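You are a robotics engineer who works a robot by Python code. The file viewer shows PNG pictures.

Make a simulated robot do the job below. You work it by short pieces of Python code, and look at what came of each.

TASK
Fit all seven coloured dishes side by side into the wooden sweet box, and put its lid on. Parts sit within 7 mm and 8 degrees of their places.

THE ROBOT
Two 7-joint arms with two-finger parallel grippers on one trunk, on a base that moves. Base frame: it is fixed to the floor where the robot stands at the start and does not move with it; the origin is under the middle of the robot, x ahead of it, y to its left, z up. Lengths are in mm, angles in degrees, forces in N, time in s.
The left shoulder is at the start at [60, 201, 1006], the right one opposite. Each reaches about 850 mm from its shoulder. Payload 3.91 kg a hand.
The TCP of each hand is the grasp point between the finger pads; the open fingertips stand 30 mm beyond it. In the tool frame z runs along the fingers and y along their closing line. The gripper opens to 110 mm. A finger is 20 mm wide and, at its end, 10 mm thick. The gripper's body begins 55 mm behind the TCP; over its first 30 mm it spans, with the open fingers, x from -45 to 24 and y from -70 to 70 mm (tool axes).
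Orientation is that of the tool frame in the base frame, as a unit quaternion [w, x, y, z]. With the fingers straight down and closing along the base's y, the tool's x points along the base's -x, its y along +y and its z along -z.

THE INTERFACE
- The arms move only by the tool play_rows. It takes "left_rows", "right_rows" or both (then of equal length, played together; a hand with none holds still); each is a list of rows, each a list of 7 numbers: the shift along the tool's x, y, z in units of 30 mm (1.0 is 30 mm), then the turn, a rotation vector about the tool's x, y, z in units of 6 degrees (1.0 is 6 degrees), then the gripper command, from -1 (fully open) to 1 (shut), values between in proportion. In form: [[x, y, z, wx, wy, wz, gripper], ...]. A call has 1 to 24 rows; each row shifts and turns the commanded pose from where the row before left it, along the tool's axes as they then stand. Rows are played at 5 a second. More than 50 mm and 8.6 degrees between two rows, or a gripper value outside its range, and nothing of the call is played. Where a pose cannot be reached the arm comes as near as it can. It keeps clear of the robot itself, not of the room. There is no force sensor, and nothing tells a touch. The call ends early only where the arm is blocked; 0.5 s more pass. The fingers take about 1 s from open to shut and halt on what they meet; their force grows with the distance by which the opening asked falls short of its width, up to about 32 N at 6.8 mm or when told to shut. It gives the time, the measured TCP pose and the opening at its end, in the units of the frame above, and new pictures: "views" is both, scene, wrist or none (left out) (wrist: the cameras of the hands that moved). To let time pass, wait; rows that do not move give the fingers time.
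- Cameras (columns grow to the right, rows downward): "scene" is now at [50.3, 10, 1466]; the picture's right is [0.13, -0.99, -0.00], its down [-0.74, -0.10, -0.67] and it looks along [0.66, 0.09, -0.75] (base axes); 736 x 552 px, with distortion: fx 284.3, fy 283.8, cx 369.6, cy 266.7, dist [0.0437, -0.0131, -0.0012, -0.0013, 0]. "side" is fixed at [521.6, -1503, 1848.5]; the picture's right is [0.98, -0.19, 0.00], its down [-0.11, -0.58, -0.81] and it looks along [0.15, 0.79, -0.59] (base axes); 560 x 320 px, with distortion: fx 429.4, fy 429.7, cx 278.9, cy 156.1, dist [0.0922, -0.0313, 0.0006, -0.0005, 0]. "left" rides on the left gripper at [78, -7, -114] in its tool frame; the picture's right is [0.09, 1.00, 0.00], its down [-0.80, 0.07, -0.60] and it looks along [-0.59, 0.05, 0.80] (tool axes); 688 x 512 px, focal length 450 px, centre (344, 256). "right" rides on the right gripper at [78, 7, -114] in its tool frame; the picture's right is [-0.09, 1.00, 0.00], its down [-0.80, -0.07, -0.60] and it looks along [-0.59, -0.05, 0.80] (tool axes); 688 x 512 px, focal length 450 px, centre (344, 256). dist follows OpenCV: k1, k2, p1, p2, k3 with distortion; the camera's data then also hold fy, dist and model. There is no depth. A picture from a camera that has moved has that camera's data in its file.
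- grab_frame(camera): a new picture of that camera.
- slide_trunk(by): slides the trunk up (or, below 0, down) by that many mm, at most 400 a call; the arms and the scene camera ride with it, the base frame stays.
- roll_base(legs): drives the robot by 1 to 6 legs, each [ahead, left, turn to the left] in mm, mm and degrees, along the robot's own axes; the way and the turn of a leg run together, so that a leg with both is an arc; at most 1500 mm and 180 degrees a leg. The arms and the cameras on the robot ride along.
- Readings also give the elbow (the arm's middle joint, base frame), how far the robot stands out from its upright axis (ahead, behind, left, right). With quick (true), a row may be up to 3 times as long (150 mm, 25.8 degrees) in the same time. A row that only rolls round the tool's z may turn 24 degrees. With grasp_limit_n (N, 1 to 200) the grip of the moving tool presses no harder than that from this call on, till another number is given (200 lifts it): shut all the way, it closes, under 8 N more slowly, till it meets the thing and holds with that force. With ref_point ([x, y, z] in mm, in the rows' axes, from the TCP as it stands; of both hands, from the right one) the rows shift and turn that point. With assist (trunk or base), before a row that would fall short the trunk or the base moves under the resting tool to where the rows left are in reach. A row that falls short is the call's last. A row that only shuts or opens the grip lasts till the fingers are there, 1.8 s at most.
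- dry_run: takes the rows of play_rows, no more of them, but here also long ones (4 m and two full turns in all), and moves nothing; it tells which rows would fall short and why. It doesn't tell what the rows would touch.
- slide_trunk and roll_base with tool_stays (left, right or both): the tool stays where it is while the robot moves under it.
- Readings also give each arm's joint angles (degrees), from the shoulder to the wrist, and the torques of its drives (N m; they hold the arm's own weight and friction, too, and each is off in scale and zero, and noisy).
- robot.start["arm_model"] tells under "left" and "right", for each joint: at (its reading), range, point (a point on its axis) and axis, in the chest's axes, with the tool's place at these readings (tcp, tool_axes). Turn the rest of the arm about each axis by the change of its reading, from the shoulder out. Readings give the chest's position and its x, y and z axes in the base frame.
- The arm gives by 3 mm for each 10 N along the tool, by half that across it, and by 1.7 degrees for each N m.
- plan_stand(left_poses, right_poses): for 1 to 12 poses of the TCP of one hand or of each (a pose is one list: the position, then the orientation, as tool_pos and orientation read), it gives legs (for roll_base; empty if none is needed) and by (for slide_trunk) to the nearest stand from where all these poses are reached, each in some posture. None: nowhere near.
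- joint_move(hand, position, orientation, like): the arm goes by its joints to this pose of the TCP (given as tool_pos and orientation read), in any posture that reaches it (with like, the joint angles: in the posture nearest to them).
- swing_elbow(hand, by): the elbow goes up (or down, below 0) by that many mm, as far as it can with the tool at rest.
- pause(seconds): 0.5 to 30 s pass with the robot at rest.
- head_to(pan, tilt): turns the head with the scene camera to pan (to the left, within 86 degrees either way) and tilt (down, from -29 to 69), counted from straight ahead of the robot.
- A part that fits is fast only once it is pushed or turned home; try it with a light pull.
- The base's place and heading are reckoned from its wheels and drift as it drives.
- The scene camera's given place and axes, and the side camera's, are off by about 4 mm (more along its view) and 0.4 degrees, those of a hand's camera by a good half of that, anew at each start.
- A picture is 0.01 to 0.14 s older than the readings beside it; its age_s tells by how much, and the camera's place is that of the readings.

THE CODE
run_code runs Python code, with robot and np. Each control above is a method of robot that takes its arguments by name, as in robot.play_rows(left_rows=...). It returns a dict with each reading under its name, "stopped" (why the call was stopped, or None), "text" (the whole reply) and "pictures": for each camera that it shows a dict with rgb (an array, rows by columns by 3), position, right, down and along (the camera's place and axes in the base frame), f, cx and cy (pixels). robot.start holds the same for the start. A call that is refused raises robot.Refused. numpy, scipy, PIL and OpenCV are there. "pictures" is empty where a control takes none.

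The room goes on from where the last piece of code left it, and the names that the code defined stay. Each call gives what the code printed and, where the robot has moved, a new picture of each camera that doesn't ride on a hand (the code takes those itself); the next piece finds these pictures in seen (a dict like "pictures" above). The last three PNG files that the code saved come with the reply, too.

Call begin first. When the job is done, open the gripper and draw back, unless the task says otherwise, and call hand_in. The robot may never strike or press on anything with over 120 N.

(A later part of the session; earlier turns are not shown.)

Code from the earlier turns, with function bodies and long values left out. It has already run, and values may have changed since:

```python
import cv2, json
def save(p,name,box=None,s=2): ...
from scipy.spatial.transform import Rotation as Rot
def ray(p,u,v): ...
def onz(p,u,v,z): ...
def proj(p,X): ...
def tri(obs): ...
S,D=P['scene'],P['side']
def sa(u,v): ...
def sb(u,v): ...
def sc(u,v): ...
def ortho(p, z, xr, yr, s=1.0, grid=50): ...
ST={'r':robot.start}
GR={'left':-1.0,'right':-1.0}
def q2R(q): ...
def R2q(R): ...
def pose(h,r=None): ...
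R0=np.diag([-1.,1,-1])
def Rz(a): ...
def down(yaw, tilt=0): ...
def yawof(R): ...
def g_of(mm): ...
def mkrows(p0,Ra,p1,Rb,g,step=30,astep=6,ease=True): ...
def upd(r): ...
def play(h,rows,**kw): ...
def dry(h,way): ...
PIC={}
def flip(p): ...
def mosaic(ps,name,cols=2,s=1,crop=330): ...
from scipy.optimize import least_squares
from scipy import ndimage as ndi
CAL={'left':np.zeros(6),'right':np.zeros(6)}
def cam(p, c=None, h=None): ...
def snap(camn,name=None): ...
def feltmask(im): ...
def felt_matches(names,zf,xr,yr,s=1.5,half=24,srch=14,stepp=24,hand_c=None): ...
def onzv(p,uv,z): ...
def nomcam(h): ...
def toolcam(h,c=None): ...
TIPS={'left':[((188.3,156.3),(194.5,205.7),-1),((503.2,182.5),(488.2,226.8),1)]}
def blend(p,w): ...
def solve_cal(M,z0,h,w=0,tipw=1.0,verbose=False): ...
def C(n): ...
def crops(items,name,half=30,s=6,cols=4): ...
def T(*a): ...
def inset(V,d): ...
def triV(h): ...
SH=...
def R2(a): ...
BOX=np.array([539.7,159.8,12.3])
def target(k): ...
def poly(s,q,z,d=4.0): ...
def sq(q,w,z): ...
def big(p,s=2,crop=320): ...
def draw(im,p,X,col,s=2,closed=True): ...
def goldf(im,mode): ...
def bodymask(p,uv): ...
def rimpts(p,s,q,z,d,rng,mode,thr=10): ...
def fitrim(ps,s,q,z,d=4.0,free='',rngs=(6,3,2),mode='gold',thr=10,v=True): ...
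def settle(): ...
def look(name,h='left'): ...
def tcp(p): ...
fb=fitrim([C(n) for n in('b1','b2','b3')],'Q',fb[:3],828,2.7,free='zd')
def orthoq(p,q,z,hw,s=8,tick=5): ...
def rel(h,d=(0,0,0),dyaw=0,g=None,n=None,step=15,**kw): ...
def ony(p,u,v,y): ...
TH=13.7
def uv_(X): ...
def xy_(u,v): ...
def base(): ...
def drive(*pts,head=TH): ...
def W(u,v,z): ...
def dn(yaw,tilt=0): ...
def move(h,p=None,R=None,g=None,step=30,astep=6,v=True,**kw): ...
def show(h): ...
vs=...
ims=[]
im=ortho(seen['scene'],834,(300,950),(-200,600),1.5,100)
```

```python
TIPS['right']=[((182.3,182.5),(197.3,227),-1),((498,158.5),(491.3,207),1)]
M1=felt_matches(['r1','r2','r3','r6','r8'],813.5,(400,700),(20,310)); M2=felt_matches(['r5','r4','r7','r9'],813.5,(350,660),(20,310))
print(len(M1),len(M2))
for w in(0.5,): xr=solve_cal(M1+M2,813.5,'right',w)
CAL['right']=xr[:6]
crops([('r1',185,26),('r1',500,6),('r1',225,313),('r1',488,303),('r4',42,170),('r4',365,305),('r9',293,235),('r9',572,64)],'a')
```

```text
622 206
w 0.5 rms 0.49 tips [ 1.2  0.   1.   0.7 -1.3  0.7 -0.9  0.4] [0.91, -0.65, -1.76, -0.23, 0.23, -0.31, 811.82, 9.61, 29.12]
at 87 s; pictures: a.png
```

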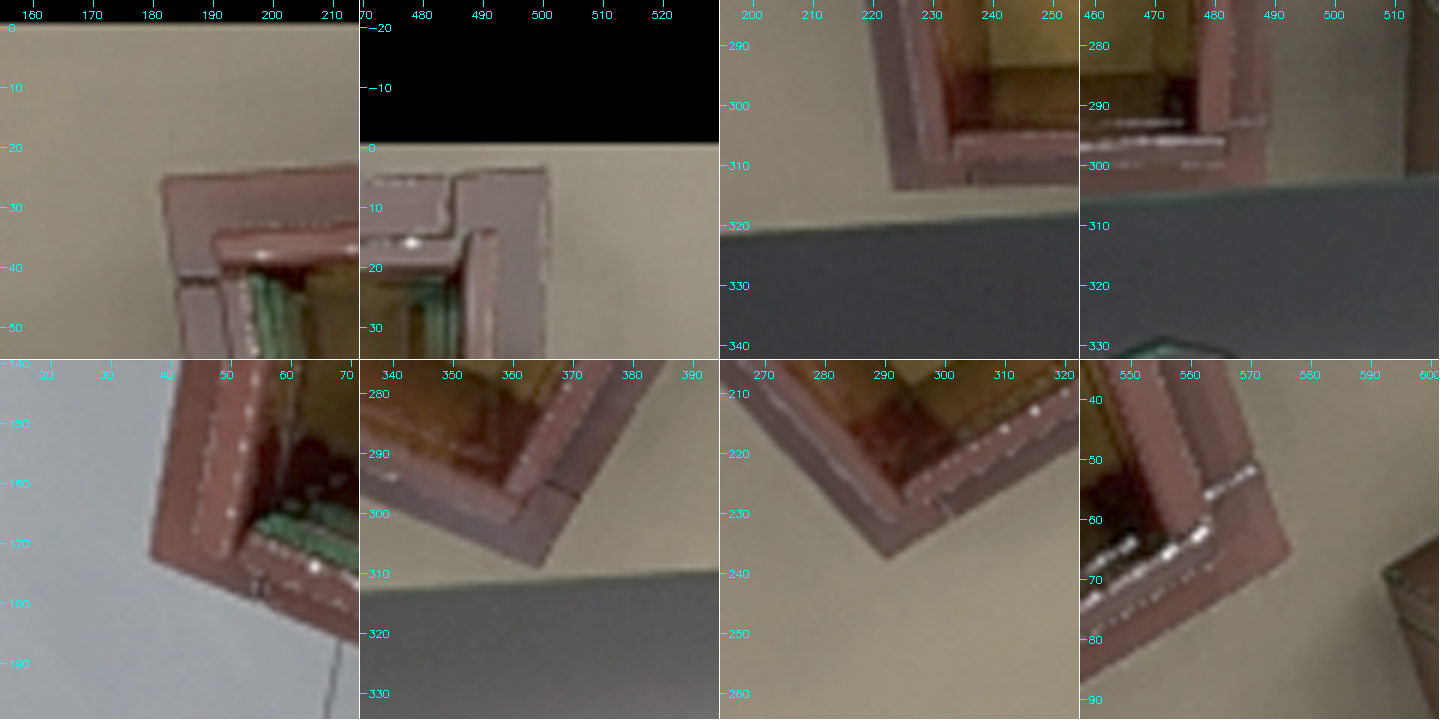

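```python
CI={'BL':0,'FL':1,'FR':2,'BR':3}
def fitbox(cl,q0=None,freez=False):
    q0=BOX if q0 is None else q0
    def f(x):
        V=sq(x,249.5,x[3] if freez else 833.5); return np.concatenate([proj(C(n),V[CI[k]])[0]-[u,v] for n,k,u,v in cl])
    r=least_squares(f,np.r_[q0,833.5] if freez else q0); print('box',r.x,'uv',uv_(r.x),'res',r.fun); return r.x[:3]
B0=fitbox([('r1','FR',181.5,24.7),('r1','FL',501,3),('r1','BR',223.3,314)],freez=True)
B1=fitbox([('r4','FR',36.3,172),('r4','BR',365,309.5),('r9','BR',290.3,237.5),('r9','BL',577,65.3)],freez=True)
print(B1-B0,np.linalg.norm((B1-B0)[:2])); BOX=B1
```

```text
box [539.1 160.8  12.3 833.3] uv [ 164.2 -411.8] res [-0.2 -0.1  0.1  0.1  0.2 -0.1]
box [490.3 160.4  13.7 832.8] uv [ 116.7 -400.7] res [-0.2  0.3 -0.6 -0.8  0.6  0.4 -0.   0.3]
[-48.7  -0.4   1.4] 48.747466022400886
at 87 s; pictures: none, as the robot has not moved
```

```python
move('right',W(200,-401,930),dn(0)); p=look('p0','right')
def ov(p,name='a',extra=(),s=2,ret=False):
    im=big(p,s); draw(im,p,sq(BOX,249.5,833.5),(0,255,255),s);draw(im,p,sq(BOX,224,841.5),(0,255,255),s)
    for X,col in extra: draw(im,p,X,col,s)
    if ret: return im
    save(im,name,None,1)
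move('right',W(200,-401,855),step=15); p1=look('p1','right')
move('right',W(223,-401,855),step=4); p2=look('p2','right'); print(ST['r']['right_joint torques'])
save(np.vstack([ov(p1,ret=True),ov(p2,ret=True)]),'a',None,1)
```

```text
right uvz [ 200.3 -402.   930.9] yaw 0.1 z [-0.002, -0.004, -1.0] open 110.1 q [-18.4, 59.2, 9.6, 86.5, -36.2, 49.4, 51.1] elb [  49.3 -584.1 1338.9]
right uvz [ 198.9 -400.9  855.5] yaw -0.0 z [0.002, -0.002, -1.0] open 110.1 q [-17.2, 68.6, 7.0, 84.4, -40.2, 41.8, 53.7] elb [  77.2 -565.5 1291.8]
right uvz [ 221.3 -398.1  853.6] yaw -0.1 z [-0.005, -0.007, -1.0] open 110.1 q [-16.0, 70.9, 8.0, 78.4, -38.8, 45.4, 50.3] elb [  79.2 -567.9 1276.8]
[-5.15, -19.98, 1.44, -6.74, -1.12, -1.08, -0.13]
at 94 s; pictures: scene, side, a.png
```

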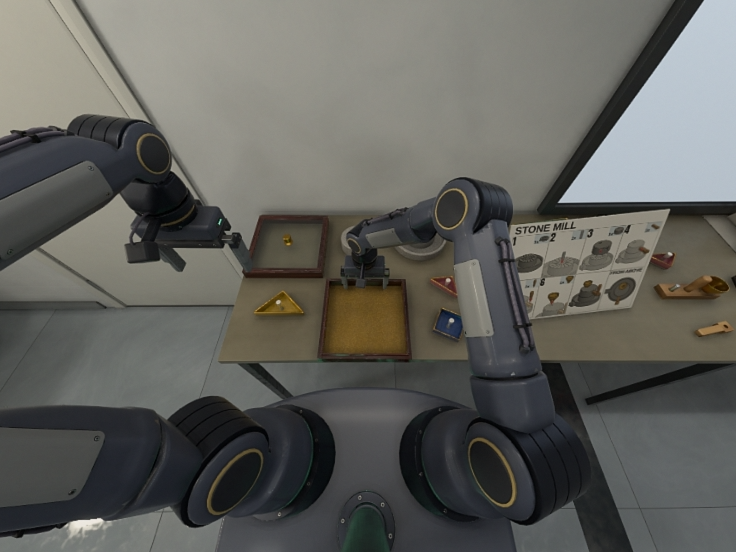

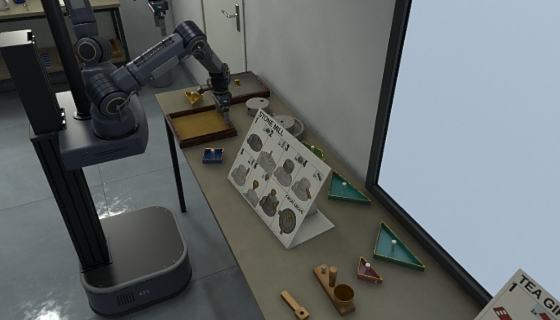

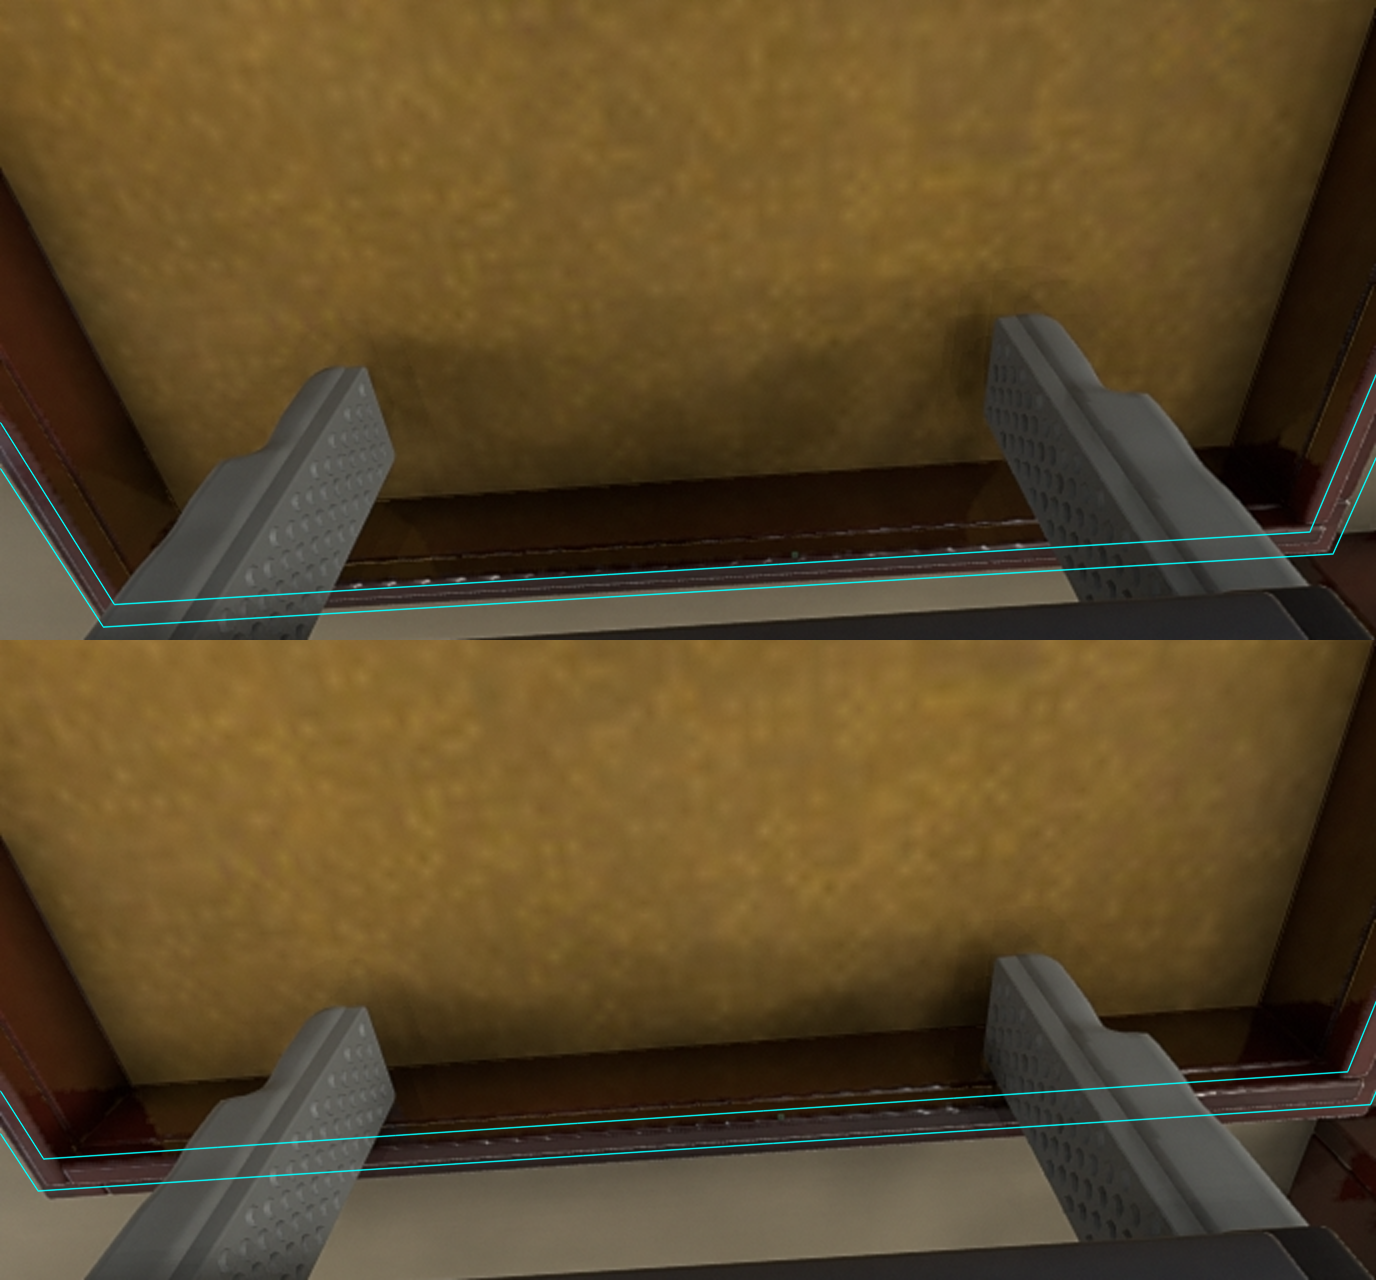

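```python
lc=onz(C('r9'),592,69,832); print('lid corner',uv_(lc),'box BL',uv_(sq(BOX,249.5,833)[0]))
move('right',W(247,-406,855),step=4); p2=look('p2','right'); print(ST['r']['right_joint torques'])
move('right',W(235,-405,857),step=6,v=False)
move('right',W(225,-405,940),step=20,v=False)
move('right',W(130,-405,1095),dn(0,-20)); p=look('p3','right')
save(np.vstack([ov(p2,ret=True),ov(p,ret=True)]),'a',None,1)
```

```text
lid corner [ 250. -268.] box BL [ 241.5 -275.9]
right uvz [ 246.  -405.6  854.9] yaw -0.0 z [-0.002, 0.002, -1.0] open 110.0 q [-13.9, 72.2, 8.7, 73.4, -38.2, 47.8, 46.2] elb [  84.3 -577.7 1268.3]
[-5.34, -20.33, 1.37, -6.36, -1.0, -0.83, -0.03]
right uvz [ 129.8 -406.9 1096. ] yaw -0.1 z [-0.33, -0.079, -0.941] open 110.1 q [-17.4, 45.1, 19.8, 81.7, -18.0, 83.9, 45.0] elb [   0.8 -626.6 1395.1]
at 102 s; pictures: scene, side, a.png
```

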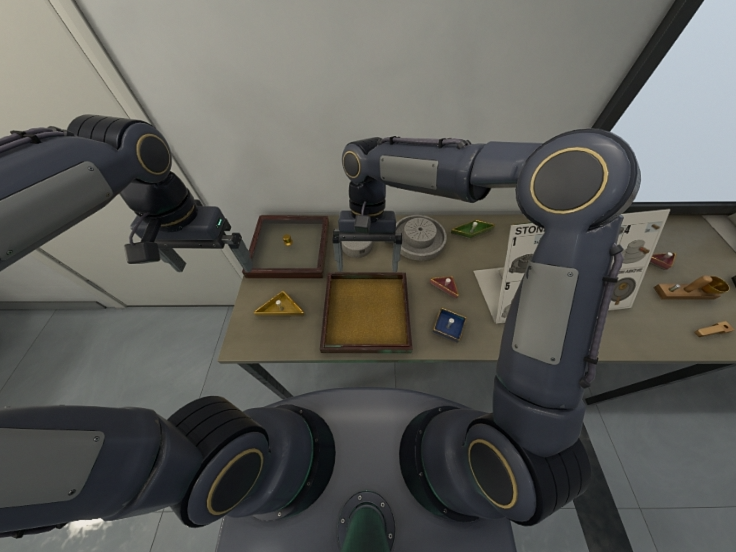

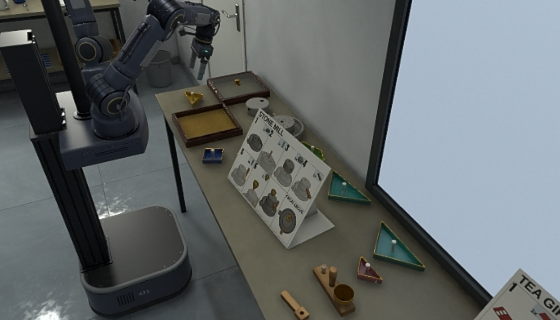

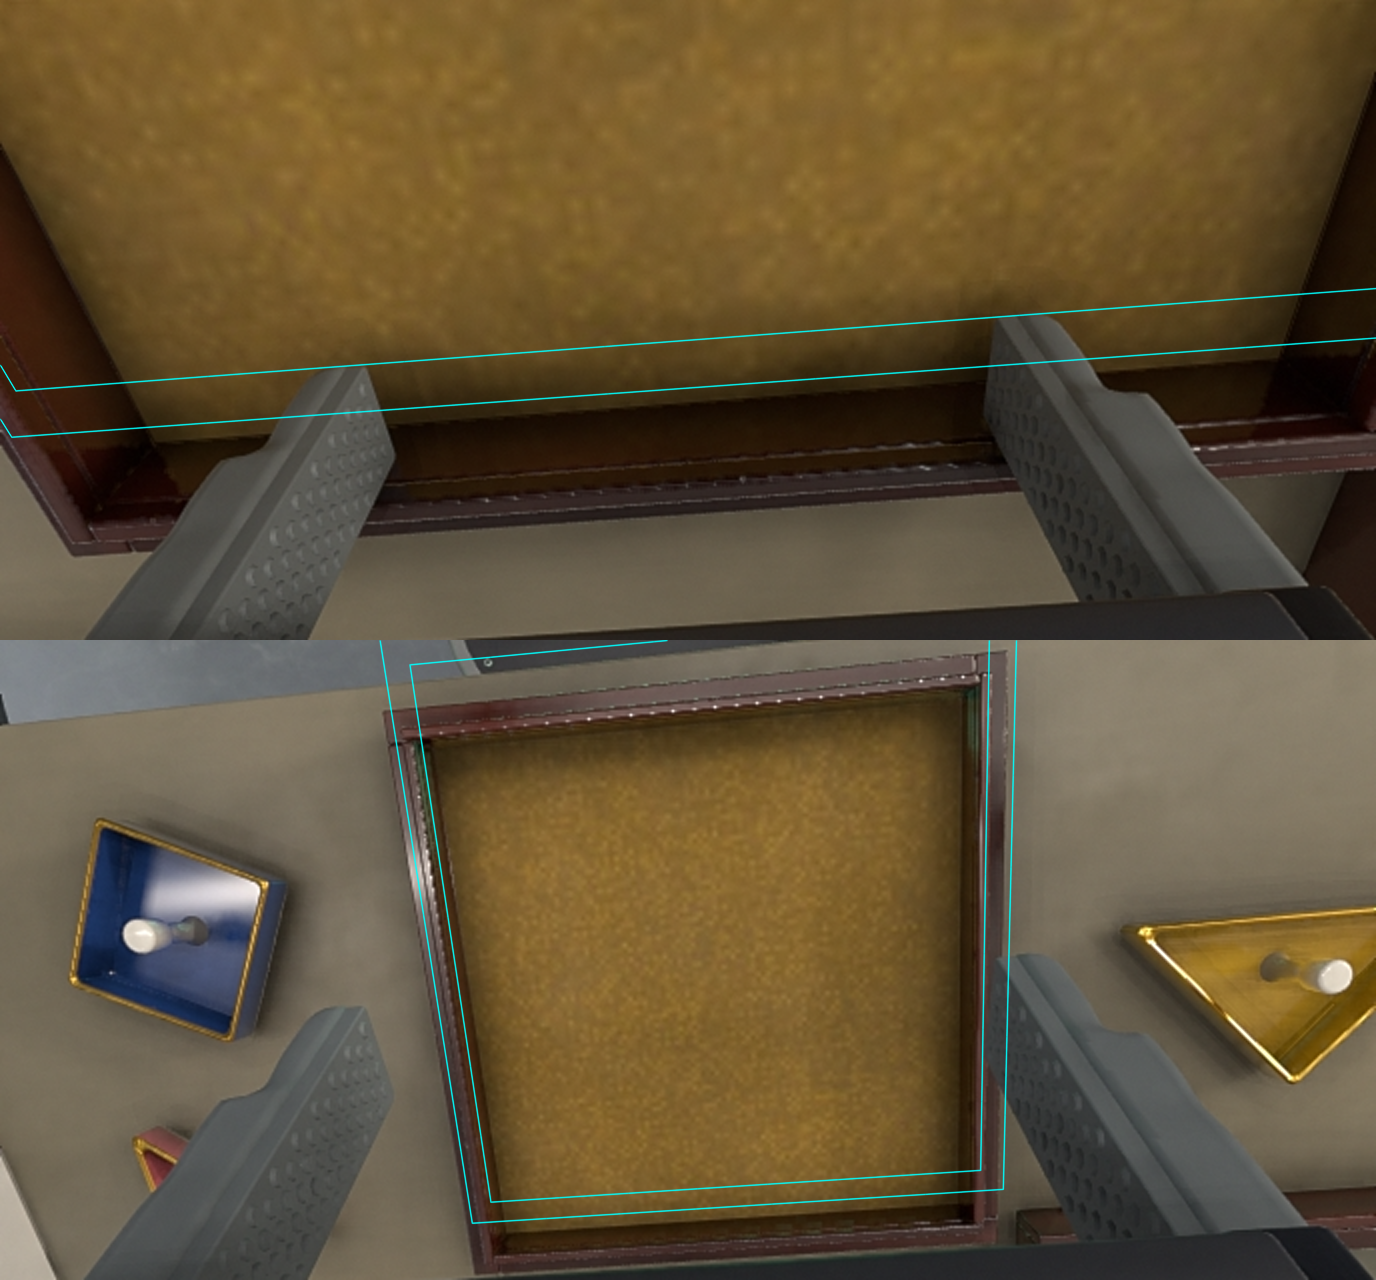

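```python
crops([('p3',192,35),('p3',503,5),('p3',238,316),('p3',497,300)],'a')
move('right',W(60,-560,1200),dn(0))
move('right',W(30,-690,1200),dn(0))
r=drive((-285,-1130))
r=upd(robot.head_to(pan=0,tilt=45))
```

```text
right uvz [  62.6 -561.9 1200.3] yaw 0.2 z [-0.006, 0.001, -1.0] open 110.1 q [-7.5, 4.9, 18.9, 106.2, -19.6, 79.3, 31.3] elb [-198.1 -725.3 1462.9]
right uvz [  27.8 -687.4 1198.9] yaw -0.1 z [0.004, -0.002, -1.0] open 110.1 q [3.2, -8.6, 6.5, 111.0, -19.7, 79.1, 7.0] elb [-280.5 -722.8 1463.1]
stopped None base [ 272.  -632.5   13.9] uv [ -283.1 -1119.3] out [389.0, 287.0, 393.0, 376.0]
at 112 s; pictures: scene, side, a.png
```

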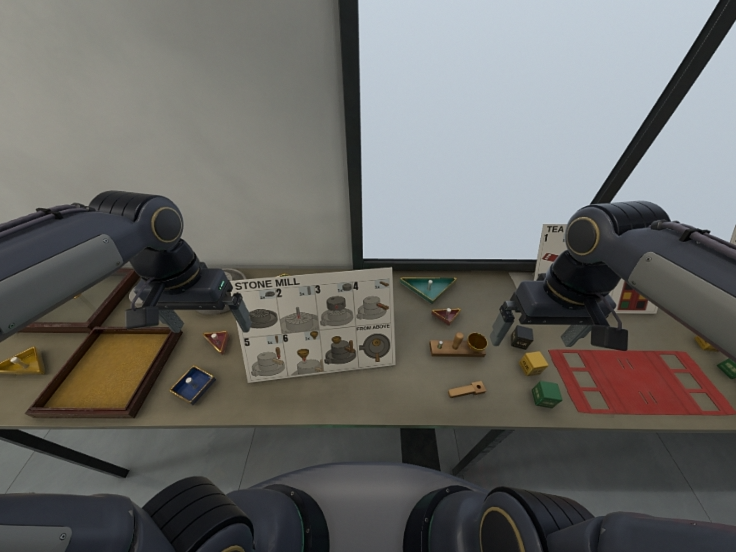

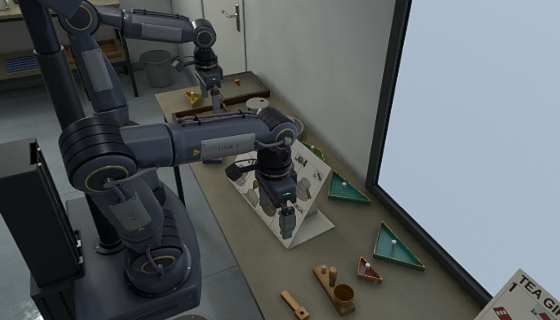

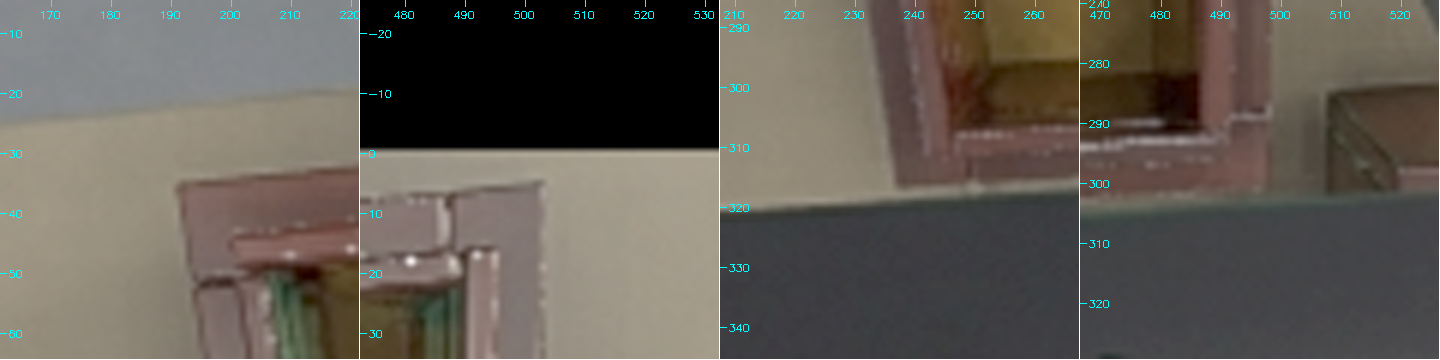

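```python
BOX=fitbox([('p3','FR',191,35),('p3','FL',503.2,4.5),('p3','BR',237,316.7),('p3','BL',498,301)],freez=True)
S2=seen['scene']; PIC['S2']=S2
def U(X): return np.r_[uv_(X),X[2]]
print('leg foot',U(onz(S2,456,474,0)),'table edge',U(onz(S2,370,425,807)))
for n,a,b in[('signTL',(229,281),sc(360,176)),('signTR',(392,267),sc(573,355)),('signBR',(395,365),sc(443,597)),('triB knob',(432,281),sc(762,575)),('red2',(449,311),sc(683,645)),('glass corner',(363,259),sc(712,402))]:
    X,e=tri([(S2,*a),b]); print(n,U(X),e)
print('triA',U(onz(*sc(612,402),849)),'triB',U(onz(*sc(762,575),849)))
save(S2,'a',(330,200,560,400),5)
save(D,'b',(300,120,480,300),5)
```

```text
box [516.4 163.7  13.9 834. ] uv [ 142.9 -403.6] res [-0.2 -0.1  0.3  0.3 -0.   0.4 -0.1 -0.6]
leg foot [   37.2 -1511.4     0. ] table edge [    1.7 -1116.5   807. ]
signTL [ 262.5 -751.9 1061.9] [array([0. , 0.1]), array([ 0. , -0.1])]
signTR [  314.6 -1172.8  1065.7] [array([-0. , -0.1]), array([-0. ,  0.1])]
signBR [  166.3 -1189.4   801. ] [array([-0.1, -0.5]), array([-0.3,  0.3])]
triB knob [  459.7 -1335.5   849. ] [array([0., 0.]), array([ 0.1, -0. ])]
red2 [  336.3 -1374.    841.7] [array([-0.1, -0.7]), array([-0.5,  0.6])]
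glass corner [  576.6 -1083.9   846.3] [array([-0. , -0.2]), array([-0.1,  0.2])]
triA [  466.4 -1036.1   849. ] triB [  459.5 -1335.6   849. ]
at 112 s; pictures: a.png, b.png
```

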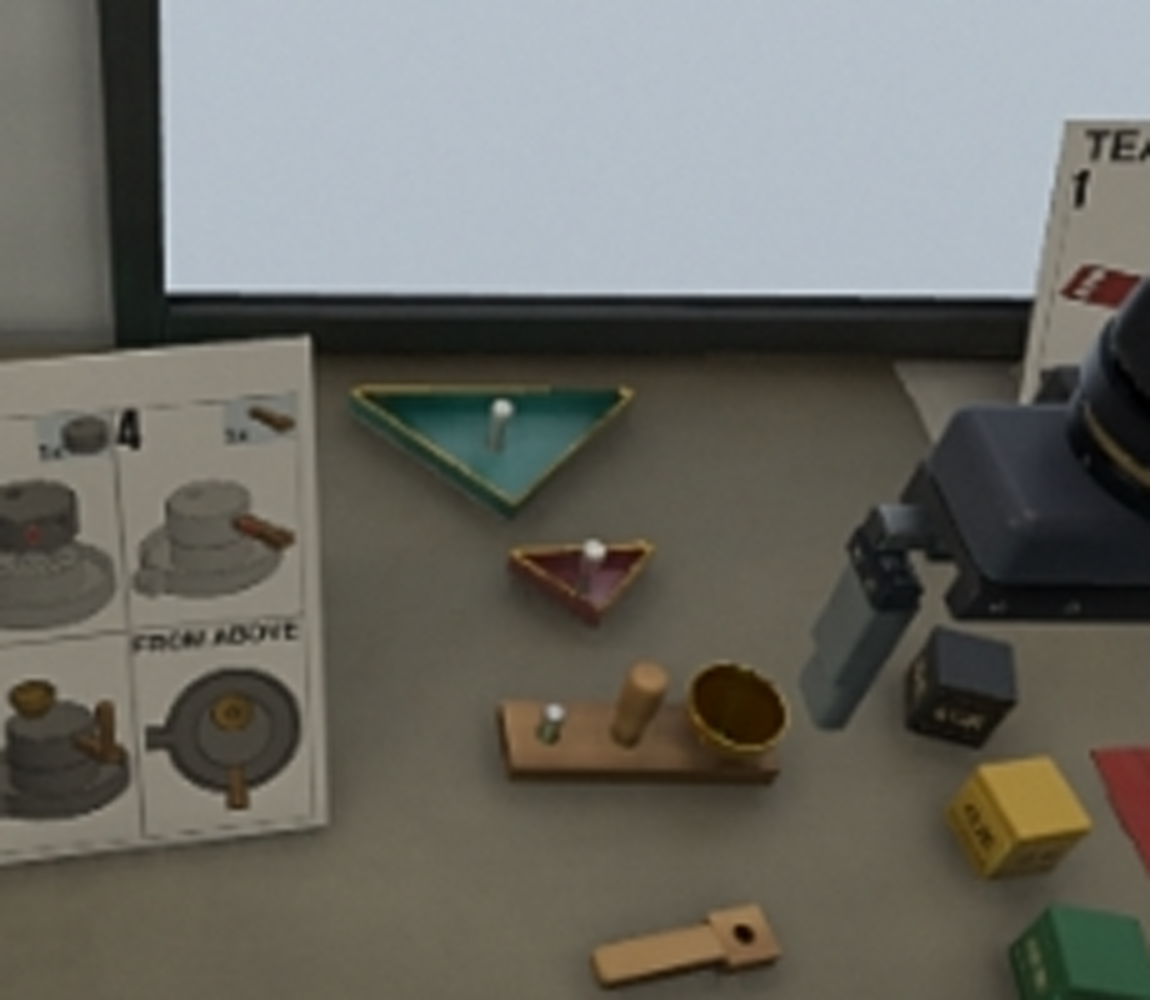

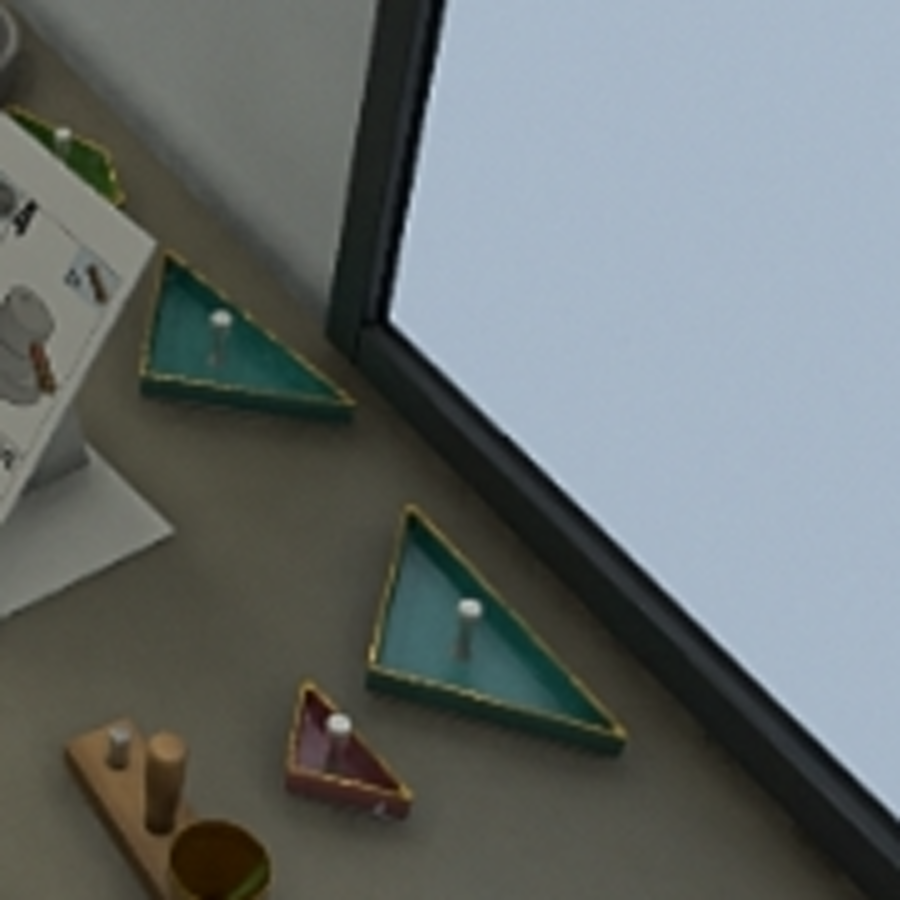

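```python
r=drive((-100,-1125)); show('left'); show('right')
dry('left',[(W(455,-1036,1170),dn(0)),(W(466,-1036,1000),dn(0)),(W(466,-1036,860),dn(0))])
dry('right',[(W(440,-1336,1170),dn(0)),(W(460,-1336,1000),dn(0)),(W(460,-1336,860),dn(0))])
```

```text
stopped None base [ 445.4 -596.5   14.5] uv [ -106.2 -1125.4] out [390.0, 287.0, 392.0, 377.0]
left uvz [ 235.7 -838.7 1188. ] yaw 1.0 z [0.002, 0.002, -1.0] open 109.8 q [-27.3, -3.6, -23.6, 107.8, -22.1, 77.7, 9.1] elb [ -68.6 -793.1 1462.2]
right uvz [  215.4 -1395.1  1198.6] yaw 1.0 z [0.004, -0.003, -1.0] open 110.1 q [3.3, -8.6, 6.4, 110.9, -19.7, 79.1, 6.9] elb [  -91.4 -1436.3  1462.6]
5 every row is in reach
5 every row is in reach
at 114 s; pictures: scene, side
```

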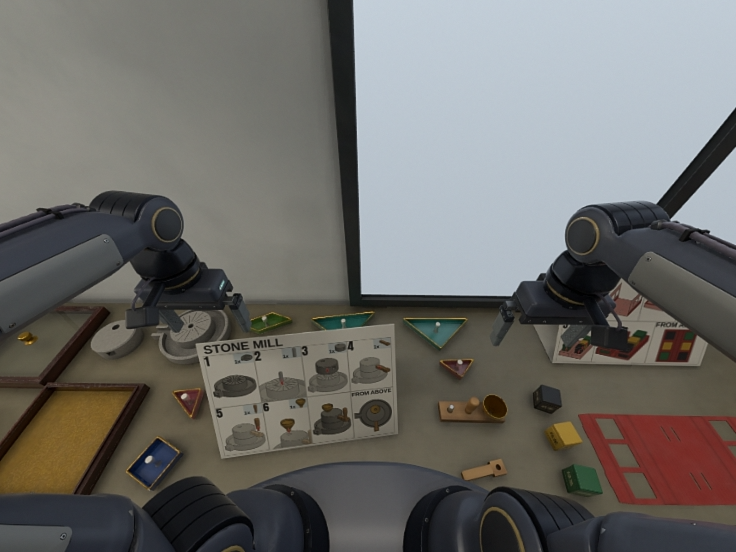

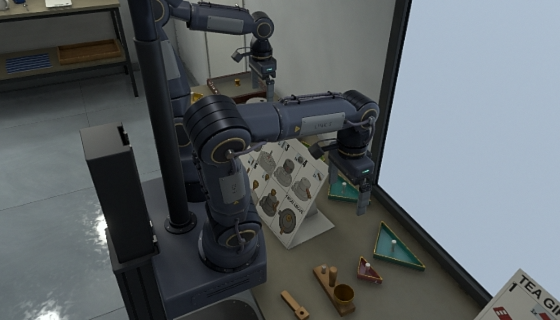

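```python
move('right',W(420,-1336,1120),dn(0))
move('right',W(420,-1336,990),dn(0,-10)); pa=look('B1','right')
move('right',W(450,-1336,925),dn(0,0)); pb=look('B2','right')
def bodymask(p,uv):
    if p.get('hand','left')=='left': return uv[:,1]<283+uv[:,0]*0.063
    return uv[:,1]<283+(688-uv[:,0])*0.063
def knobpx(p,X,rad=25):
    uv=proj(p,X)[0]; im=p['rgb'].astype(np.float32); u,v=int(uv[0]),int(uv[1])
    u0,v0=max(0,u-rad),max(0,v-rad); w=im[v0:v+rad,u0:u+rad].min(2); w=ndi.gaussian_filter(w,0.7)
    m=w>0.88*np.percentile(w,97); lab,n=ndi.label(m); k=np.argmax(ndi.sum(m,lab,range(1,n+1)))+1
    c=ndi.center_of_mass(ndi.binary_fill_holes(lab==k)); return np.array([u0+c[1],v0+c[0]])
k0=W(460,-1336,849); kb=tri([(p,*knobpx(p,k0)) for p in(pa,pb)]); print(U(kb[0]),kb[1])
fB=fitrim([pa,pb],'L',[*kb[0][:2],TH+181],827,2.6,free='zd',rngs=(8,4,2)); print(uv_(fB))
save(np.vstack([ov(p,ret=True,extra=[(poly('L',fB,fB[3],fB[4]),(255,0,255))]) for p in(pa,pb)]),'a',None,1)
```

```text
right uvz [  420.3 -1334.4  1120.6] yaw -0.0 z [0.004, -0.003, -1.0] open 110.1 q [-0.9, 30.9, 7.0, 81.0, -25.0, 72.4, 16.4] elb [  133.6 -1416.   1421.7]
right uvz [  418.1 -1339.1   990.4] yaw -0.0 z [-0.174, -0.037, -0.984] open 110.1 q [3.3, 45.9, 4.3, 80.3, -24.4, 66.7, 14.9] elb [  199.5 -1412.5  1362.2]
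right uvz [  451.9 -1332.1   923.3] yaw 0.1 z [-0.004, 0.002, -1.0] open 110.1 q [3.9, 52.3, 1.9, 81.6, -28.7, 49.0, 17.7] elb [  225.4 -1406.1  1333.5]
[  462.2 -1331.1   846.9] [array([1.4, 0.3]), array([-1.9, -0.4])]
L fit [1045.21, -662.99, 194.78, 831.16, 3.33] n/edge [53, 142, 90] of 289 rms 0.32
[  460.8 -1332. ]
at 121 s; pictures: scene, side, a.png
```

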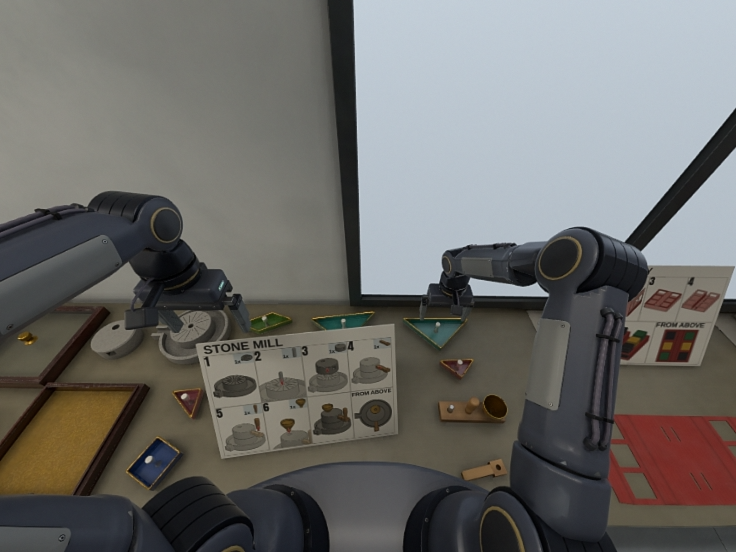

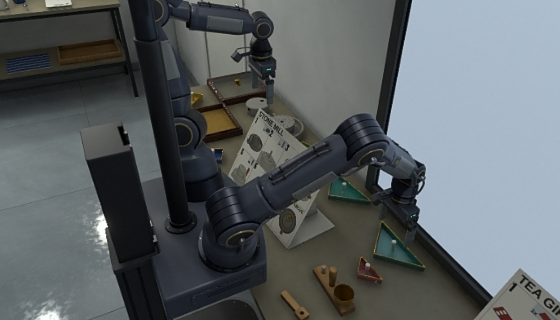

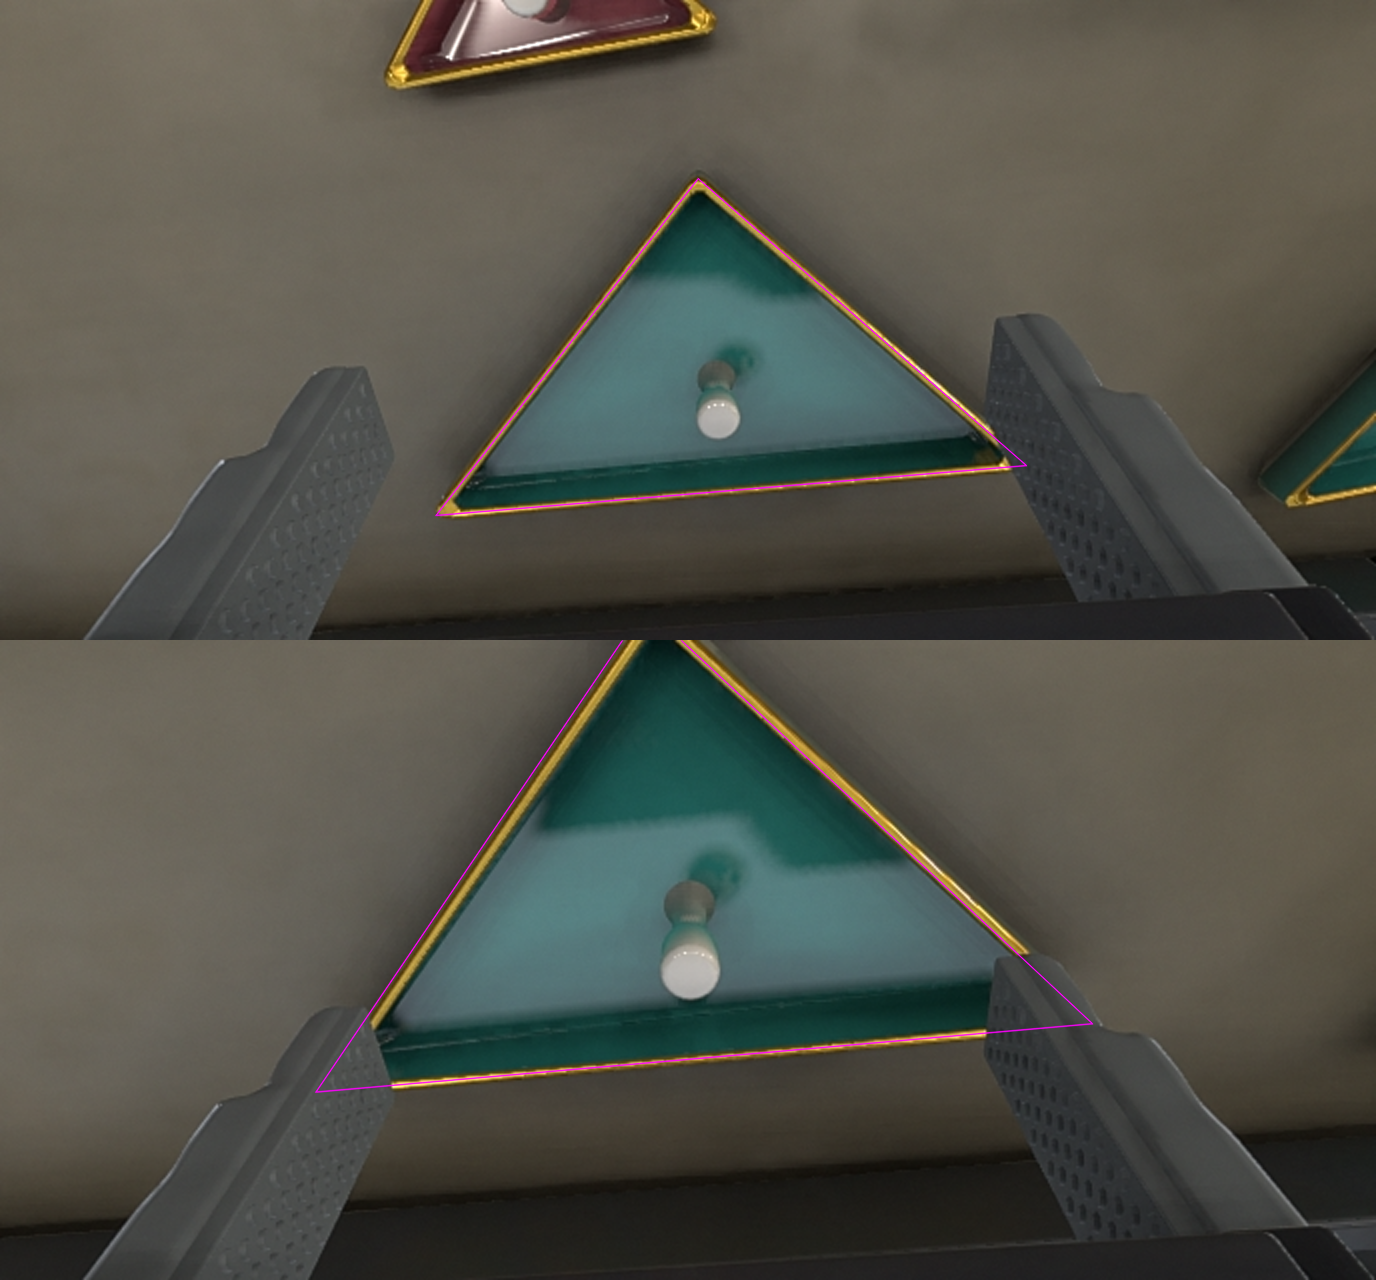

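```python
cnt=[0]
def lk(h):
    cnt[0]+=1; n='k%d'%cnt[0]; c=look(n,h); c['tcp'],c['tcpR']=tcp(PIC[n]); c['name']=n; return c
def grip(h,mm,n=1,**kw):
    GR[h]=g_of(mm); r=play(h,[[0,0,0,0,0,0,GR[h]]]*n,**kw); return r[h+'_opening']
ZR=827.; ZK=848.
def aim(h,s,q,z,mode='gold',tol=0.0,mv=True):
    c=lk(h); f=fitrim([c],s,q[:3],ZR,2.6,rngs=(7,3,2),mode=mode); fz=fitrim([c],s,f[:3],ZR,2.6,free='z',rngs=(3,2),mode=mode,v=False)
    k=onz(c,*knobpx(c,[f[0],f[1],ZK]),ZK); d=np.r_[f[:2],z]-c['tcp']
    print(' knob-centroid',k[:2]-f[:2],'z free',fz[3].round(1),'delta',d,'tcp z',c['tcp'][2].round(1))
    if mv: rel(h,d)
    return f,c
def ovd(c,s,f): return ov(c,ret=True,extra=[(poly(s,f,f[3],f[4]),(255,0,255))])
grip('right',32)
f,c1=aim('right','L',fB,895)
f,c2=aim('right','L',f,863)
f,c3=aim('right','L',f,863,mv=False)
save(np.vstack([ov(c2,ret=True),ovd(c3,'L',f)]),'a',None,1); show('right')
```

```text
L fit [1046.66, -662.58, 194.99, 827.0, 2.6] n/edge [52, 58, 51] of 166 rms 0.45
 knob-centroid [-1.   0.3] z free 824.9 delta [ 10.8   3.4 -28.4] tcp z 923.4
L fit [1047.22, -661.84, 194.87, 827.0, 2.6] n/edge [48, 58, 46] of 152 rms 0.25
 knob-centroid [-1.2  0.2] z free 826.0 delta [ -0.2   0.8 -33.3] tcp z 896.3
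L fit [1046.96, -661.74, 194.76, 827.0, 2.6] n/edge [50, 56, 48] of 157 rms 0.53
 knob-centroid [-6.7 -1.4] z free 825.6 delta [ 1.1 -0.2  0.6] tcp z 862.4
right uvz [  461.3 -1331.1   862.6] yaw 0.2 z [-0.006, 0.001, -1.0] open 32.1 q [5.7, 61.0, 1.5, 77.0, -30.7, 44.7, 18.4] elb [  254.  -1401.5  1289. ]
at 126 s; pictures: scene, side, a.png
```

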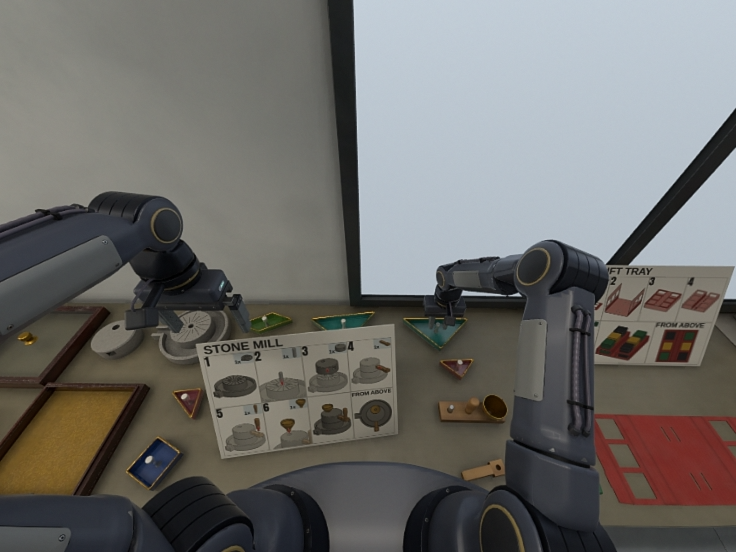

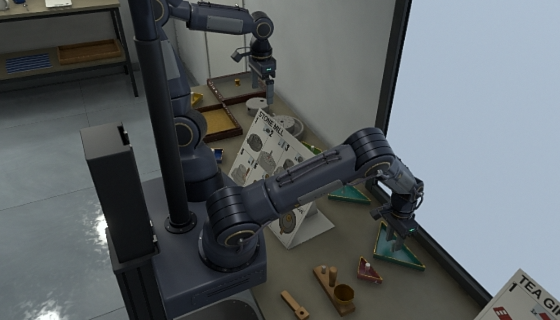

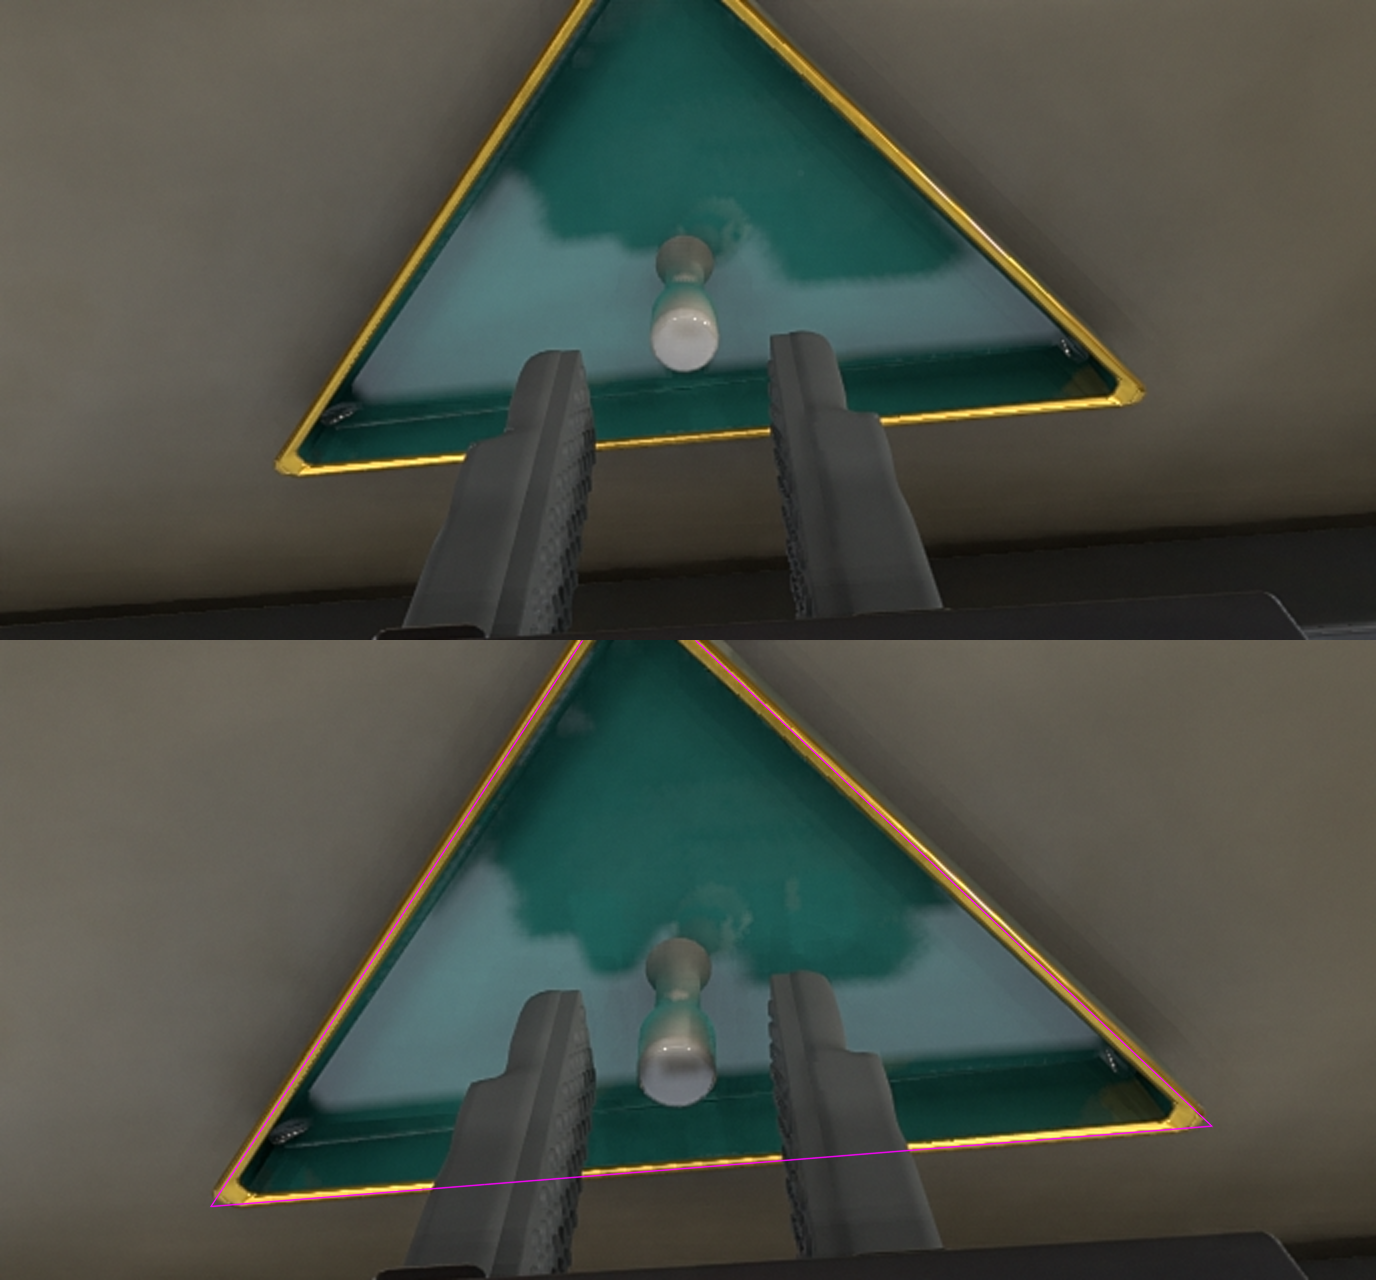

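```python
def handcam(c):
    h=c['hand']; t=toolcam(h); q=dict(t); q['rgb']=c['rgb']; q['hand']=h
    for k in('position','right','down','along'): q[k]=R0@t[k]
    return q
def fit6(p,s,x,d=2.6,mode='gold'):
    O=rimpts(p,s,x[:3],x[3],d,2.5,mode); I=np.array([o[0] for o in O]); uv=np.array([o[1] for o in O]); V0=np.c_[inset(SH[s],d),np.zeros(len(SH[s]))]
    def f(y):
        V=V0@(Rot.from_rotvec(np.radians([y[4],y[5],0])).as_matrix()@Rz(y[2])).T+[y[0],y[1],y[3]]; a=proj(p,V); E=np.roll(a,-1,0)-a;E/=np.linalg.norm(E,axis=1)[:,None]
        return ((uv-a[I])*np.c_[E[:,1],-E[:,0]][I]).sum(1)
    r=least_squares(f,np.r_[x[:4],0,0],loss='cauchy',f_scale=1); return r.x
HELD={}
def inhand(h,s,q0,mode='gold',c=None):
    c=c or lk(h); p=handcam(c); f=fitrim([p],s,q0[:3],q0[3],2.6,free='z',rngs=(5,3,2),mode=mode); print(' 6dof',np.round(fit6(p,s,f,mode=mode),2).tolist())
    HELD[h]=(s,f); im=big(p); draw(im,p,poly(s,f,f[3],f[4]),(255,0,255)); return f,im
rel('right',[0.8,0,-1]); print('opening',grip('right',0),grip('right',0))
rel('right',[0,0,30],step=8)
fh,im=inhand('right','L',[0,0,f[2]-yawof(pose('right')[1]),-36]); save(im,'a',None,1); show('right')
```

```text
opening 13.1 13.1
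L fit [0.75, -0.2, 181.09, -36.41, 2.6] n/edge [50, 61, 49] of 160 rms 0.11
 6dof [0.77, -0.17, 181.0, -36.88, -0.18, -0.83]
right uvz [  461.  -1332.5   891.4] yaw 0.1 z [-0.0, 0.002, -1.0] open 13.1 q [5.0, 57.3, 1.9, 78.4, -30.0, 46.8, 18.0] elb [  243.8 -1406.1  1310.2]
at 129 s; pictures: scene, side, a.png
```

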